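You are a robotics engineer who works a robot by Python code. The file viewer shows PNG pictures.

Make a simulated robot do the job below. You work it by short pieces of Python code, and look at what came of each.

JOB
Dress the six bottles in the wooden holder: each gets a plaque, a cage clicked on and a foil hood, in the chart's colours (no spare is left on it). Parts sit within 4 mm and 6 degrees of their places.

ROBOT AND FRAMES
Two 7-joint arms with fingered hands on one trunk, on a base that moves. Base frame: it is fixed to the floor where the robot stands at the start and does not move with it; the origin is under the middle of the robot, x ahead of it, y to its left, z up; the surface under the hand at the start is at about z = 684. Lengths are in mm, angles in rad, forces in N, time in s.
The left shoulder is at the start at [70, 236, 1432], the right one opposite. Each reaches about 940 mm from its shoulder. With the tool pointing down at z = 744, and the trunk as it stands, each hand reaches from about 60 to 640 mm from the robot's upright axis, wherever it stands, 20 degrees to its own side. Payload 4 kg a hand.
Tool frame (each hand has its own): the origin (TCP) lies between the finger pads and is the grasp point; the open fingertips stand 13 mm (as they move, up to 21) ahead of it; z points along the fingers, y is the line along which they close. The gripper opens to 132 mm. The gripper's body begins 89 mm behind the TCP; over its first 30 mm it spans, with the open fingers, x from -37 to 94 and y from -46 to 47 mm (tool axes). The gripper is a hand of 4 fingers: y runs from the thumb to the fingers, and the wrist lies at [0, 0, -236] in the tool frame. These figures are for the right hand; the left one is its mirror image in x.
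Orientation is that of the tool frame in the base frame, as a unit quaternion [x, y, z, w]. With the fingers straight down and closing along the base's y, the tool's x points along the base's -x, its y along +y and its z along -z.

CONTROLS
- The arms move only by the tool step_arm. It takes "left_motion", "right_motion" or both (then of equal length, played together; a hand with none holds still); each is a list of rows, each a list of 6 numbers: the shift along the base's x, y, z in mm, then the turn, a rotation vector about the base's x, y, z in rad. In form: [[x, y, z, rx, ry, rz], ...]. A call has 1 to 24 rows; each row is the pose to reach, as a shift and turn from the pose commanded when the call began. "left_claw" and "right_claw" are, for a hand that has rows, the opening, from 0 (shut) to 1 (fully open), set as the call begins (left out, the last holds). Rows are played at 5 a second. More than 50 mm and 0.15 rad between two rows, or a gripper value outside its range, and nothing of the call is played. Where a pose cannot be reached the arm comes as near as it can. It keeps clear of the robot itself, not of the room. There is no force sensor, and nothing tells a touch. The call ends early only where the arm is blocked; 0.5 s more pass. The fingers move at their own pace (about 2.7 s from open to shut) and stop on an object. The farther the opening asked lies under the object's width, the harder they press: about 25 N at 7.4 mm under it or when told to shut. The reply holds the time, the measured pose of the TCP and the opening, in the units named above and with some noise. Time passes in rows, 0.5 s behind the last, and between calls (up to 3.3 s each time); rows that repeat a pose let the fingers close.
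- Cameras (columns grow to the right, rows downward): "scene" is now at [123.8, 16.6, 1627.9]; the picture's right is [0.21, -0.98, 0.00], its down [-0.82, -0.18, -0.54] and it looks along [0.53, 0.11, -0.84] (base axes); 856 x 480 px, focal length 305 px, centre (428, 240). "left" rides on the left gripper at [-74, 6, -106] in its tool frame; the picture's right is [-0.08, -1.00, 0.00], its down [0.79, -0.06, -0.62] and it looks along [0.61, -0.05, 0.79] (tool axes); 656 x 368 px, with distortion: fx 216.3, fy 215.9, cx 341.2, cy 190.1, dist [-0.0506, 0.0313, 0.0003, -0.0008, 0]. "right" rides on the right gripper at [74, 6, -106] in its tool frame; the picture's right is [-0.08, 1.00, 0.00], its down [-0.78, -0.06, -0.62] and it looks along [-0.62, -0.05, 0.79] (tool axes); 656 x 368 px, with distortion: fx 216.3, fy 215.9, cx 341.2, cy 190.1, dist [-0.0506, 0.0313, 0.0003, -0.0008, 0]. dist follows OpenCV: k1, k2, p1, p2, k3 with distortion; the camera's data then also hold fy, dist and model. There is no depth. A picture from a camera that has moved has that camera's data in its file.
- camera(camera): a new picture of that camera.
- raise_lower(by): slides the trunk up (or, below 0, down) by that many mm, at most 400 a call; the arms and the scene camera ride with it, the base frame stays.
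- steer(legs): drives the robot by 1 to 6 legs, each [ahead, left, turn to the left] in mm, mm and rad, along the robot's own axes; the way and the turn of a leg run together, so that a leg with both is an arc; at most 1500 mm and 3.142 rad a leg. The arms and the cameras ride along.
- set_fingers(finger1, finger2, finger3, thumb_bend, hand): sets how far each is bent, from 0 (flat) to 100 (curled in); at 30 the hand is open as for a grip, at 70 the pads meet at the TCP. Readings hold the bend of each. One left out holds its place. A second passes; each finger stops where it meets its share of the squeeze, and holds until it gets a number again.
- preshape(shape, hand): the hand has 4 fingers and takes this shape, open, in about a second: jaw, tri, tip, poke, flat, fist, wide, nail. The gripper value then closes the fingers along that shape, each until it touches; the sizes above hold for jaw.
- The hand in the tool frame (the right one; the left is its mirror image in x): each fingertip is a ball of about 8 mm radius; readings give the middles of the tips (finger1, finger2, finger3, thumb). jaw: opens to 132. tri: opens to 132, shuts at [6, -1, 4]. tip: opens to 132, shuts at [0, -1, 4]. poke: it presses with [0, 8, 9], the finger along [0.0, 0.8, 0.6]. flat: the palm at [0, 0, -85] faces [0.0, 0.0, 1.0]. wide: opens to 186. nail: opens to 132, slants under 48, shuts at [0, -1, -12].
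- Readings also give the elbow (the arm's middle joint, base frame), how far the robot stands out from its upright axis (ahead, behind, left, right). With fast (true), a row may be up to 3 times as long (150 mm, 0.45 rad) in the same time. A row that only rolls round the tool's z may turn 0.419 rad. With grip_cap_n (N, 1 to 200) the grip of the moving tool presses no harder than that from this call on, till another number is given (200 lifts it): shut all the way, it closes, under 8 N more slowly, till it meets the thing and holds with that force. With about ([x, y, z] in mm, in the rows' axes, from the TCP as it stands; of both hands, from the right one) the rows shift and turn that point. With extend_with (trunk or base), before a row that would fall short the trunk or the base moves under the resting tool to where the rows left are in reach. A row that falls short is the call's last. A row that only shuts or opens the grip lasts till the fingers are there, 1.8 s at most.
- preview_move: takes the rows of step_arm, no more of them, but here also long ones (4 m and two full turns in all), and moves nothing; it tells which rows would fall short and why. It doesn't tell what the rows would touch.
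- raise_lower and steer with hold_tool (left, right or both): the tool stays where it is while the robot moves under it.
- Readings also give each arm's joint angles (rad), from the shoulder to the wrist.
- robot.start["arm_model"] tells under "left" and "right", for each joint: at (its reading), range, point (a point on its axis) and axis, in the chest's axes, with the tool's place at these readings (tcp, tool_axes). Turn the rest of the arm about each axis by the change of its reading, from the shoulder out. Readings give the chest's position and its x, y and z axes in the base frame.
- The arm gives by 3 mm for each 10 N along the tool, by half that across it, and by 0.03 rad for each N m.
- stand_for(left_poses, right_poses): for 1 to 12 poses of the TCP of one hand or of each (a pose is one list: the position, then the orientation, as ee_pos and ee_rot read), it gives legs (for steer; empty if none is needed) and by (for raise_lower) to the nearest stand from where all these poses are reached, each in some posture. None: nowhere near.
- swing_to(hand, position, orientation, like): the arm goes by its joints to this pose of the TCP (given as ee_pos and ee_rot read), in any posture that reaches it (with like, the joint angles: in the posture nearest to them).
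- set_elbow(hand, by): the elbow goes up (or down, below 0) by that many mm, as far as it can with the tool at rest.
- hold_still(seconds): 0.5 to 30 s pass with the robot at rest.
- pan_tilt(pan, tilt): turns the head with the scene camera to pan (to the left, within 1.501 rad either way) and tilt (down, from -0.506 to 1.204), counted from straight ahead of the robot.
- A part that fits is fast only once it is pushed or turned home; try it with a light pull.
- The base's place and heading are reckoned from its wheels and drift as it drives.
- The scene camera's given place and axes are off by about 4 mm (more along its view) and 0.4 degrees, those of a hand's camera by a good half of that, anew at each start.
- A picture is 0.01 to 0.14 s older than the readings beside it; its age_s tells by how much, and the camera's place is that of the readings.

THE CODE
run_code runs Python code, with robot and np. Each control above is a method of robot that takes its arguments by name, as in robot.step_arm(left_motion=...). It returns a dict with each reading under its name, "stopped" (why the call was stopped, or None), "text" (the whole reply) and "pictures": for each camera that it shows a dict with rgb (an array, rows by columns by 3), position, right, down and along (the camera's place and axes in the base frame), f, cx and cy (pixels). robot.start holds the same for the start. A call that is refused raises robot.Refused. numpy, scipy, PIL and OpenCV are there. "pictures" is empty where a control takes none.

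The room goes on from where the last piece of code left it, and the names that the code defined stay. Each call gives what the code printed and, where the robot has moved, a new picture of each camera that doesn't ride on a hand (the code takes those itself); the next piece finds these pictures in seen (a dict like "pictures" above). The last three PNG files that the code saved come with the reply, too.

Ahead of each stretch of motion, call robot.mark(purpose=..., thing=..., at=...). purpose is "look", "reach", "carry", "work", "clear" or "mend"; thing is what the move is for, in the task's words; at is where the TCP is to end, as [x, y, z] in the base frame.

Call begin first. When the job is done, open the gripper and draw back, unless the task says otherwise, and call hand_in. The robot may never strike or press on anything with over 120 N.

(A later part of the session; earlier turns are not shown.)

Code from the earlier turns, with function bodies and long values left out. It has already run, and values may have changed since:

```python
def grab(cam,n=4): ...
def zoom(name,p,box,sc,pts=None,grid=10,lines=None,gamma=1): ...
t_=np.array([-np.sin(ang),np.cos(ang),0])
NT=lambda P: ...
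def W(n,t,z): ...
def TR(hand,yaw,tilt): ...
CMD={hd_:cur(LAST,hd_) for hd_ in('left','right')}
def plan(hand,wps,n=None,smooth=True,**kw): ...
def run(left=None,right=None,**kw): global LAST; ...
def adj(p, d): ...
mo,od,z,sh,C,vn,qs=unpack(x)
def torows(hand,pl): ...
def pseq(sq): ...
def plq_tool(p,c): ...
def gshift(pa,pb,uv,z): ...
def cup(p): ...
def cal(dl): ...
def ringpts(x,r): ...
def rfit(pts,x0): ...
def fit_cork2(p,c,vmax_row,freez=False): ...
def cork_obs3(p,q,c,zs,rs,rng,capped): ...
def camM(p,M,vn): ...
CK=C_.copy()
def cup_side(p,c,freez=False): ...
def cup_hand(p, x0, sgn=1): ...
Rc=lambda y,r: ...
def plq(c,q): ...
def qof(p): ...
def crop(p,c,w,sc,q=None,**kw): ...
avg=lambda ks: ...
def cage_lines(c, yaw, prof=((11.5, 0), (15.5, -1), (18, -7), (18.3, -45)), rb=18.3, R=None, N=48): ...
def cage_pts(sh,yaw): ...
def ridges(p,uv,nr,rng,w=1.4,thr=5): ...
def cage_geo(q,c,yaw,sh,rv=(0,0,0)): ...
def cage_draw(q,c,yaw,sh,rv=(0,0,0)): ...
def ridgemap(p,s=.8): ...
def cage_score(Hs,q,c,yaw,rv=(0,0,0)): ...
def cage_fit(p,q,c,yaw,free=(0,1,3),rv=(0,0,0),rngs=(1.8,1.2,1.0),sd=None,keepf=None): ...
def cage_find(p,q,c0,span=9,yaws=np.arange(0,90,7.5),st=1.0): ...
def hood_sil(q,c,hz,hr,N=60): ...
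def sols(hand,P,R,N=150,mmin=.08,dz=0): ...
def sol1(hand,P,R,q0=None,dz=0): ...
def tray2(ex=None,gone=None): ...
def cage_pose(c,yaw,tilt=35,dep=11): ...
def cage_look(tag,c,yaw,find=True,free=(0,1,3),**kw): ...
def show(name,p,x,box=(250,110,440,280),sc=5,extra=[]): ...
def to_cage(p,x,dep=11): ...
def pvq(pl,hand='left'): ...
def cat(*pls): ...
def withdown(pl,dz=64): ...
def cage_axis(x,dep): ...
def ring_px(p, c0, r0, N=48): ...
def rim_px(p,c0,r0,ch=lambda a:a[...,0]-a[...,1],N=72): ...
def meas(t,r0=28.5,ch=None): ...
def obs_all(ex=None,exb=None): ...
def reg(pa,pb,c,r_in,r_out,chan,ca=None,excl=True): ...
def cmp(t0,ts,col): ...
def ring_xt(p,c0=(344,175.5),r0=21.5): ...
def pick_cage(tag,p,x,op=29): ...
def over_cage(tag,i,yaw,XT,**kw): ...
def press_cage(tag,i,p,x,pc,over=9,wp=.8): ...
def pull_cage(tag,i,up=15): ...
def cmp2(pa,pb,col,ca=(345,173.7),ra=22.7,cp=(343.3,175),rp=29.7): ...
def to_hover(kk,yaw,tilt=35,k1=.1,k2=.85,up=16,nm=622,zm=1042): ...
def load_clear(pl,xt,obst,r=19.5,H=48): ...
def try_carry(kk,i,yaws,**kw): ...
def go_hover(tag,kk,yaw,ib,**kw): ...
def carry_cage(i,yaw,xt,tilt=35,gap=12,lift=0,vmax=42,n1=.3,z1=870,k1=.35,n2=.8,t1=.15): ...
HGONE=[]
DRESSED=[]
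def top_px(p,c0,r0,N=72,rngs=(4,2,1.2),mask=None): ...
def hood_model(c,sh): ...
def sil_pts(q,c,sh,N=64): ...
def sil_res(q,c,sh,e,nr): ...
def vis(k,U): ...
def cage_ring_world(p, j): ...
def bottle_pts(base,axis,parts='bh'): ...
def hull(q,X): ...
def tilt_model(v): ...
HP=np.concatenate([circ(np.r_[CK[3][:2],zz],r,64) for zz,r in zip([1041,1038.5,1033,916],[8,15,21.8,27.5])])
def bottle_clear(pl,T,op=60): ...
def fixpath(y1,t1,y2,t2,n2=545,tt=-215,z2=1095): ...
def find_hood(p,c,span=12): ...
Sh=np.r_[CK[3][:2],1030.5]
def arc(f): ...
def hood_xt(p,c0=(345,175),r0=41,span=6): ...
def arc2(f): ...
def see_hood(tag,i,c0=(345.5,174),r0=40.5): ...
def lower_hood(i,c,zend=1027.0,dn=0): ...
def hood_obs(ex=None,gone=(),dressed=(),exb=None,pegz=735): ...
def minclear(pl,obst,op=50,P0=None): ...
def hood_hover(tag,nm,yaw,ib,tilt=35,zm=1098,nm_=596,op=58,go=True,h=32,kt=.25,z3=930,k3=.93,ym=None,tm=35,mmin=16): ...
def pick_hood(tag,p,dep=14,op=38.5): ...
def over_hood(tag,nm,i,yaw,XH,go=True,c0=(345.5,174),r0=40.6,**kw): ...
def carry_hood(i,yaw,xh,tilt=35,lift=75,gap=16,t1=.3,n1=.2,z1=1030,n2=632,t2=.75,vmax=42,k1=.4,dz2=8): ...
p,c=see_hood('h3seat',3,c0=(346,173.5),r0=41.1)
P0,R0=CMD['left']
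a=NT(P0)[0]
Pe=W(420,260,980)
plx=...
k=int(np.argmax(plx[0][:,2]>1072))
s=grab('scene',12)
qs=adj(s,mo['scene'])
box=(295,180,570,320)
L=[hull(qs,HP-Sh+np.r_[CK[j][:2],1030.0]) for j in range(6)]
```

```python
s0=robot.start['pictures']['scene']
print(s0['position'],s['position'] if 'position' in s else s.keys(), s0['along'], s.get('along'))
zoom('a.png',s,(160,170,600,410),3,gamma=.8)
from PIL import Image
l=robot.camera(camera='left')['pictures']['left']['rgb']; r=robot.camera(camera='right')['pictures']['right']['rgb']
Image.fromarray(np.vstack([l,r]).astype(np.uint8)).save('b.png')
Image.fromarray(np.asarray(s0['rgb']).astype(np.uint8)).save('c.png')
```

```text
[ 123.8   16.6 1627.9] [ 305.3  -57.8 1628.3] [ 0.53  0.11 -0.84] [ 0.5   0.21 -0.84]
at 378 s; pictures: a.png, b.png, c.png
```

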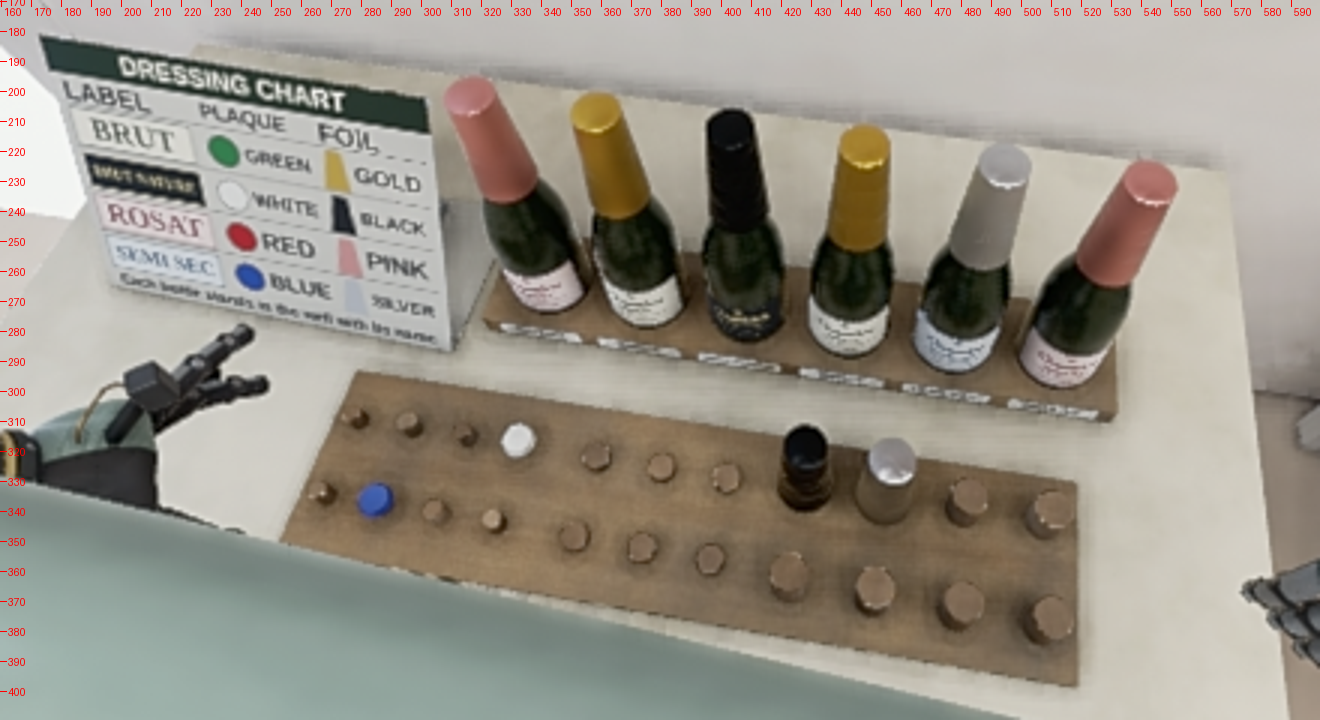

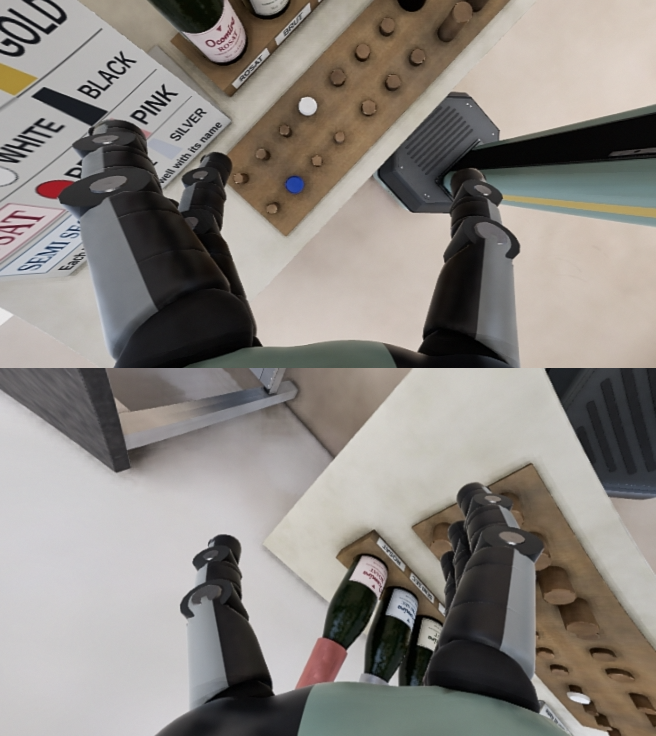

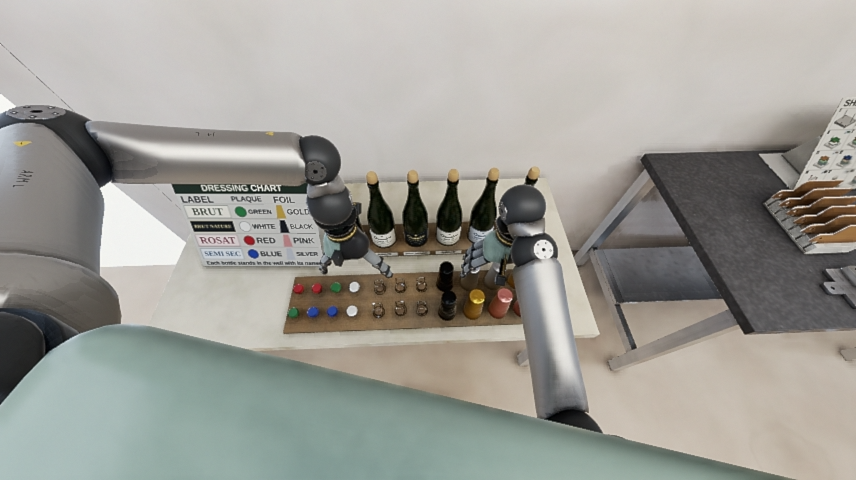

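Request:
hand_in()

```text
Handed in.
```

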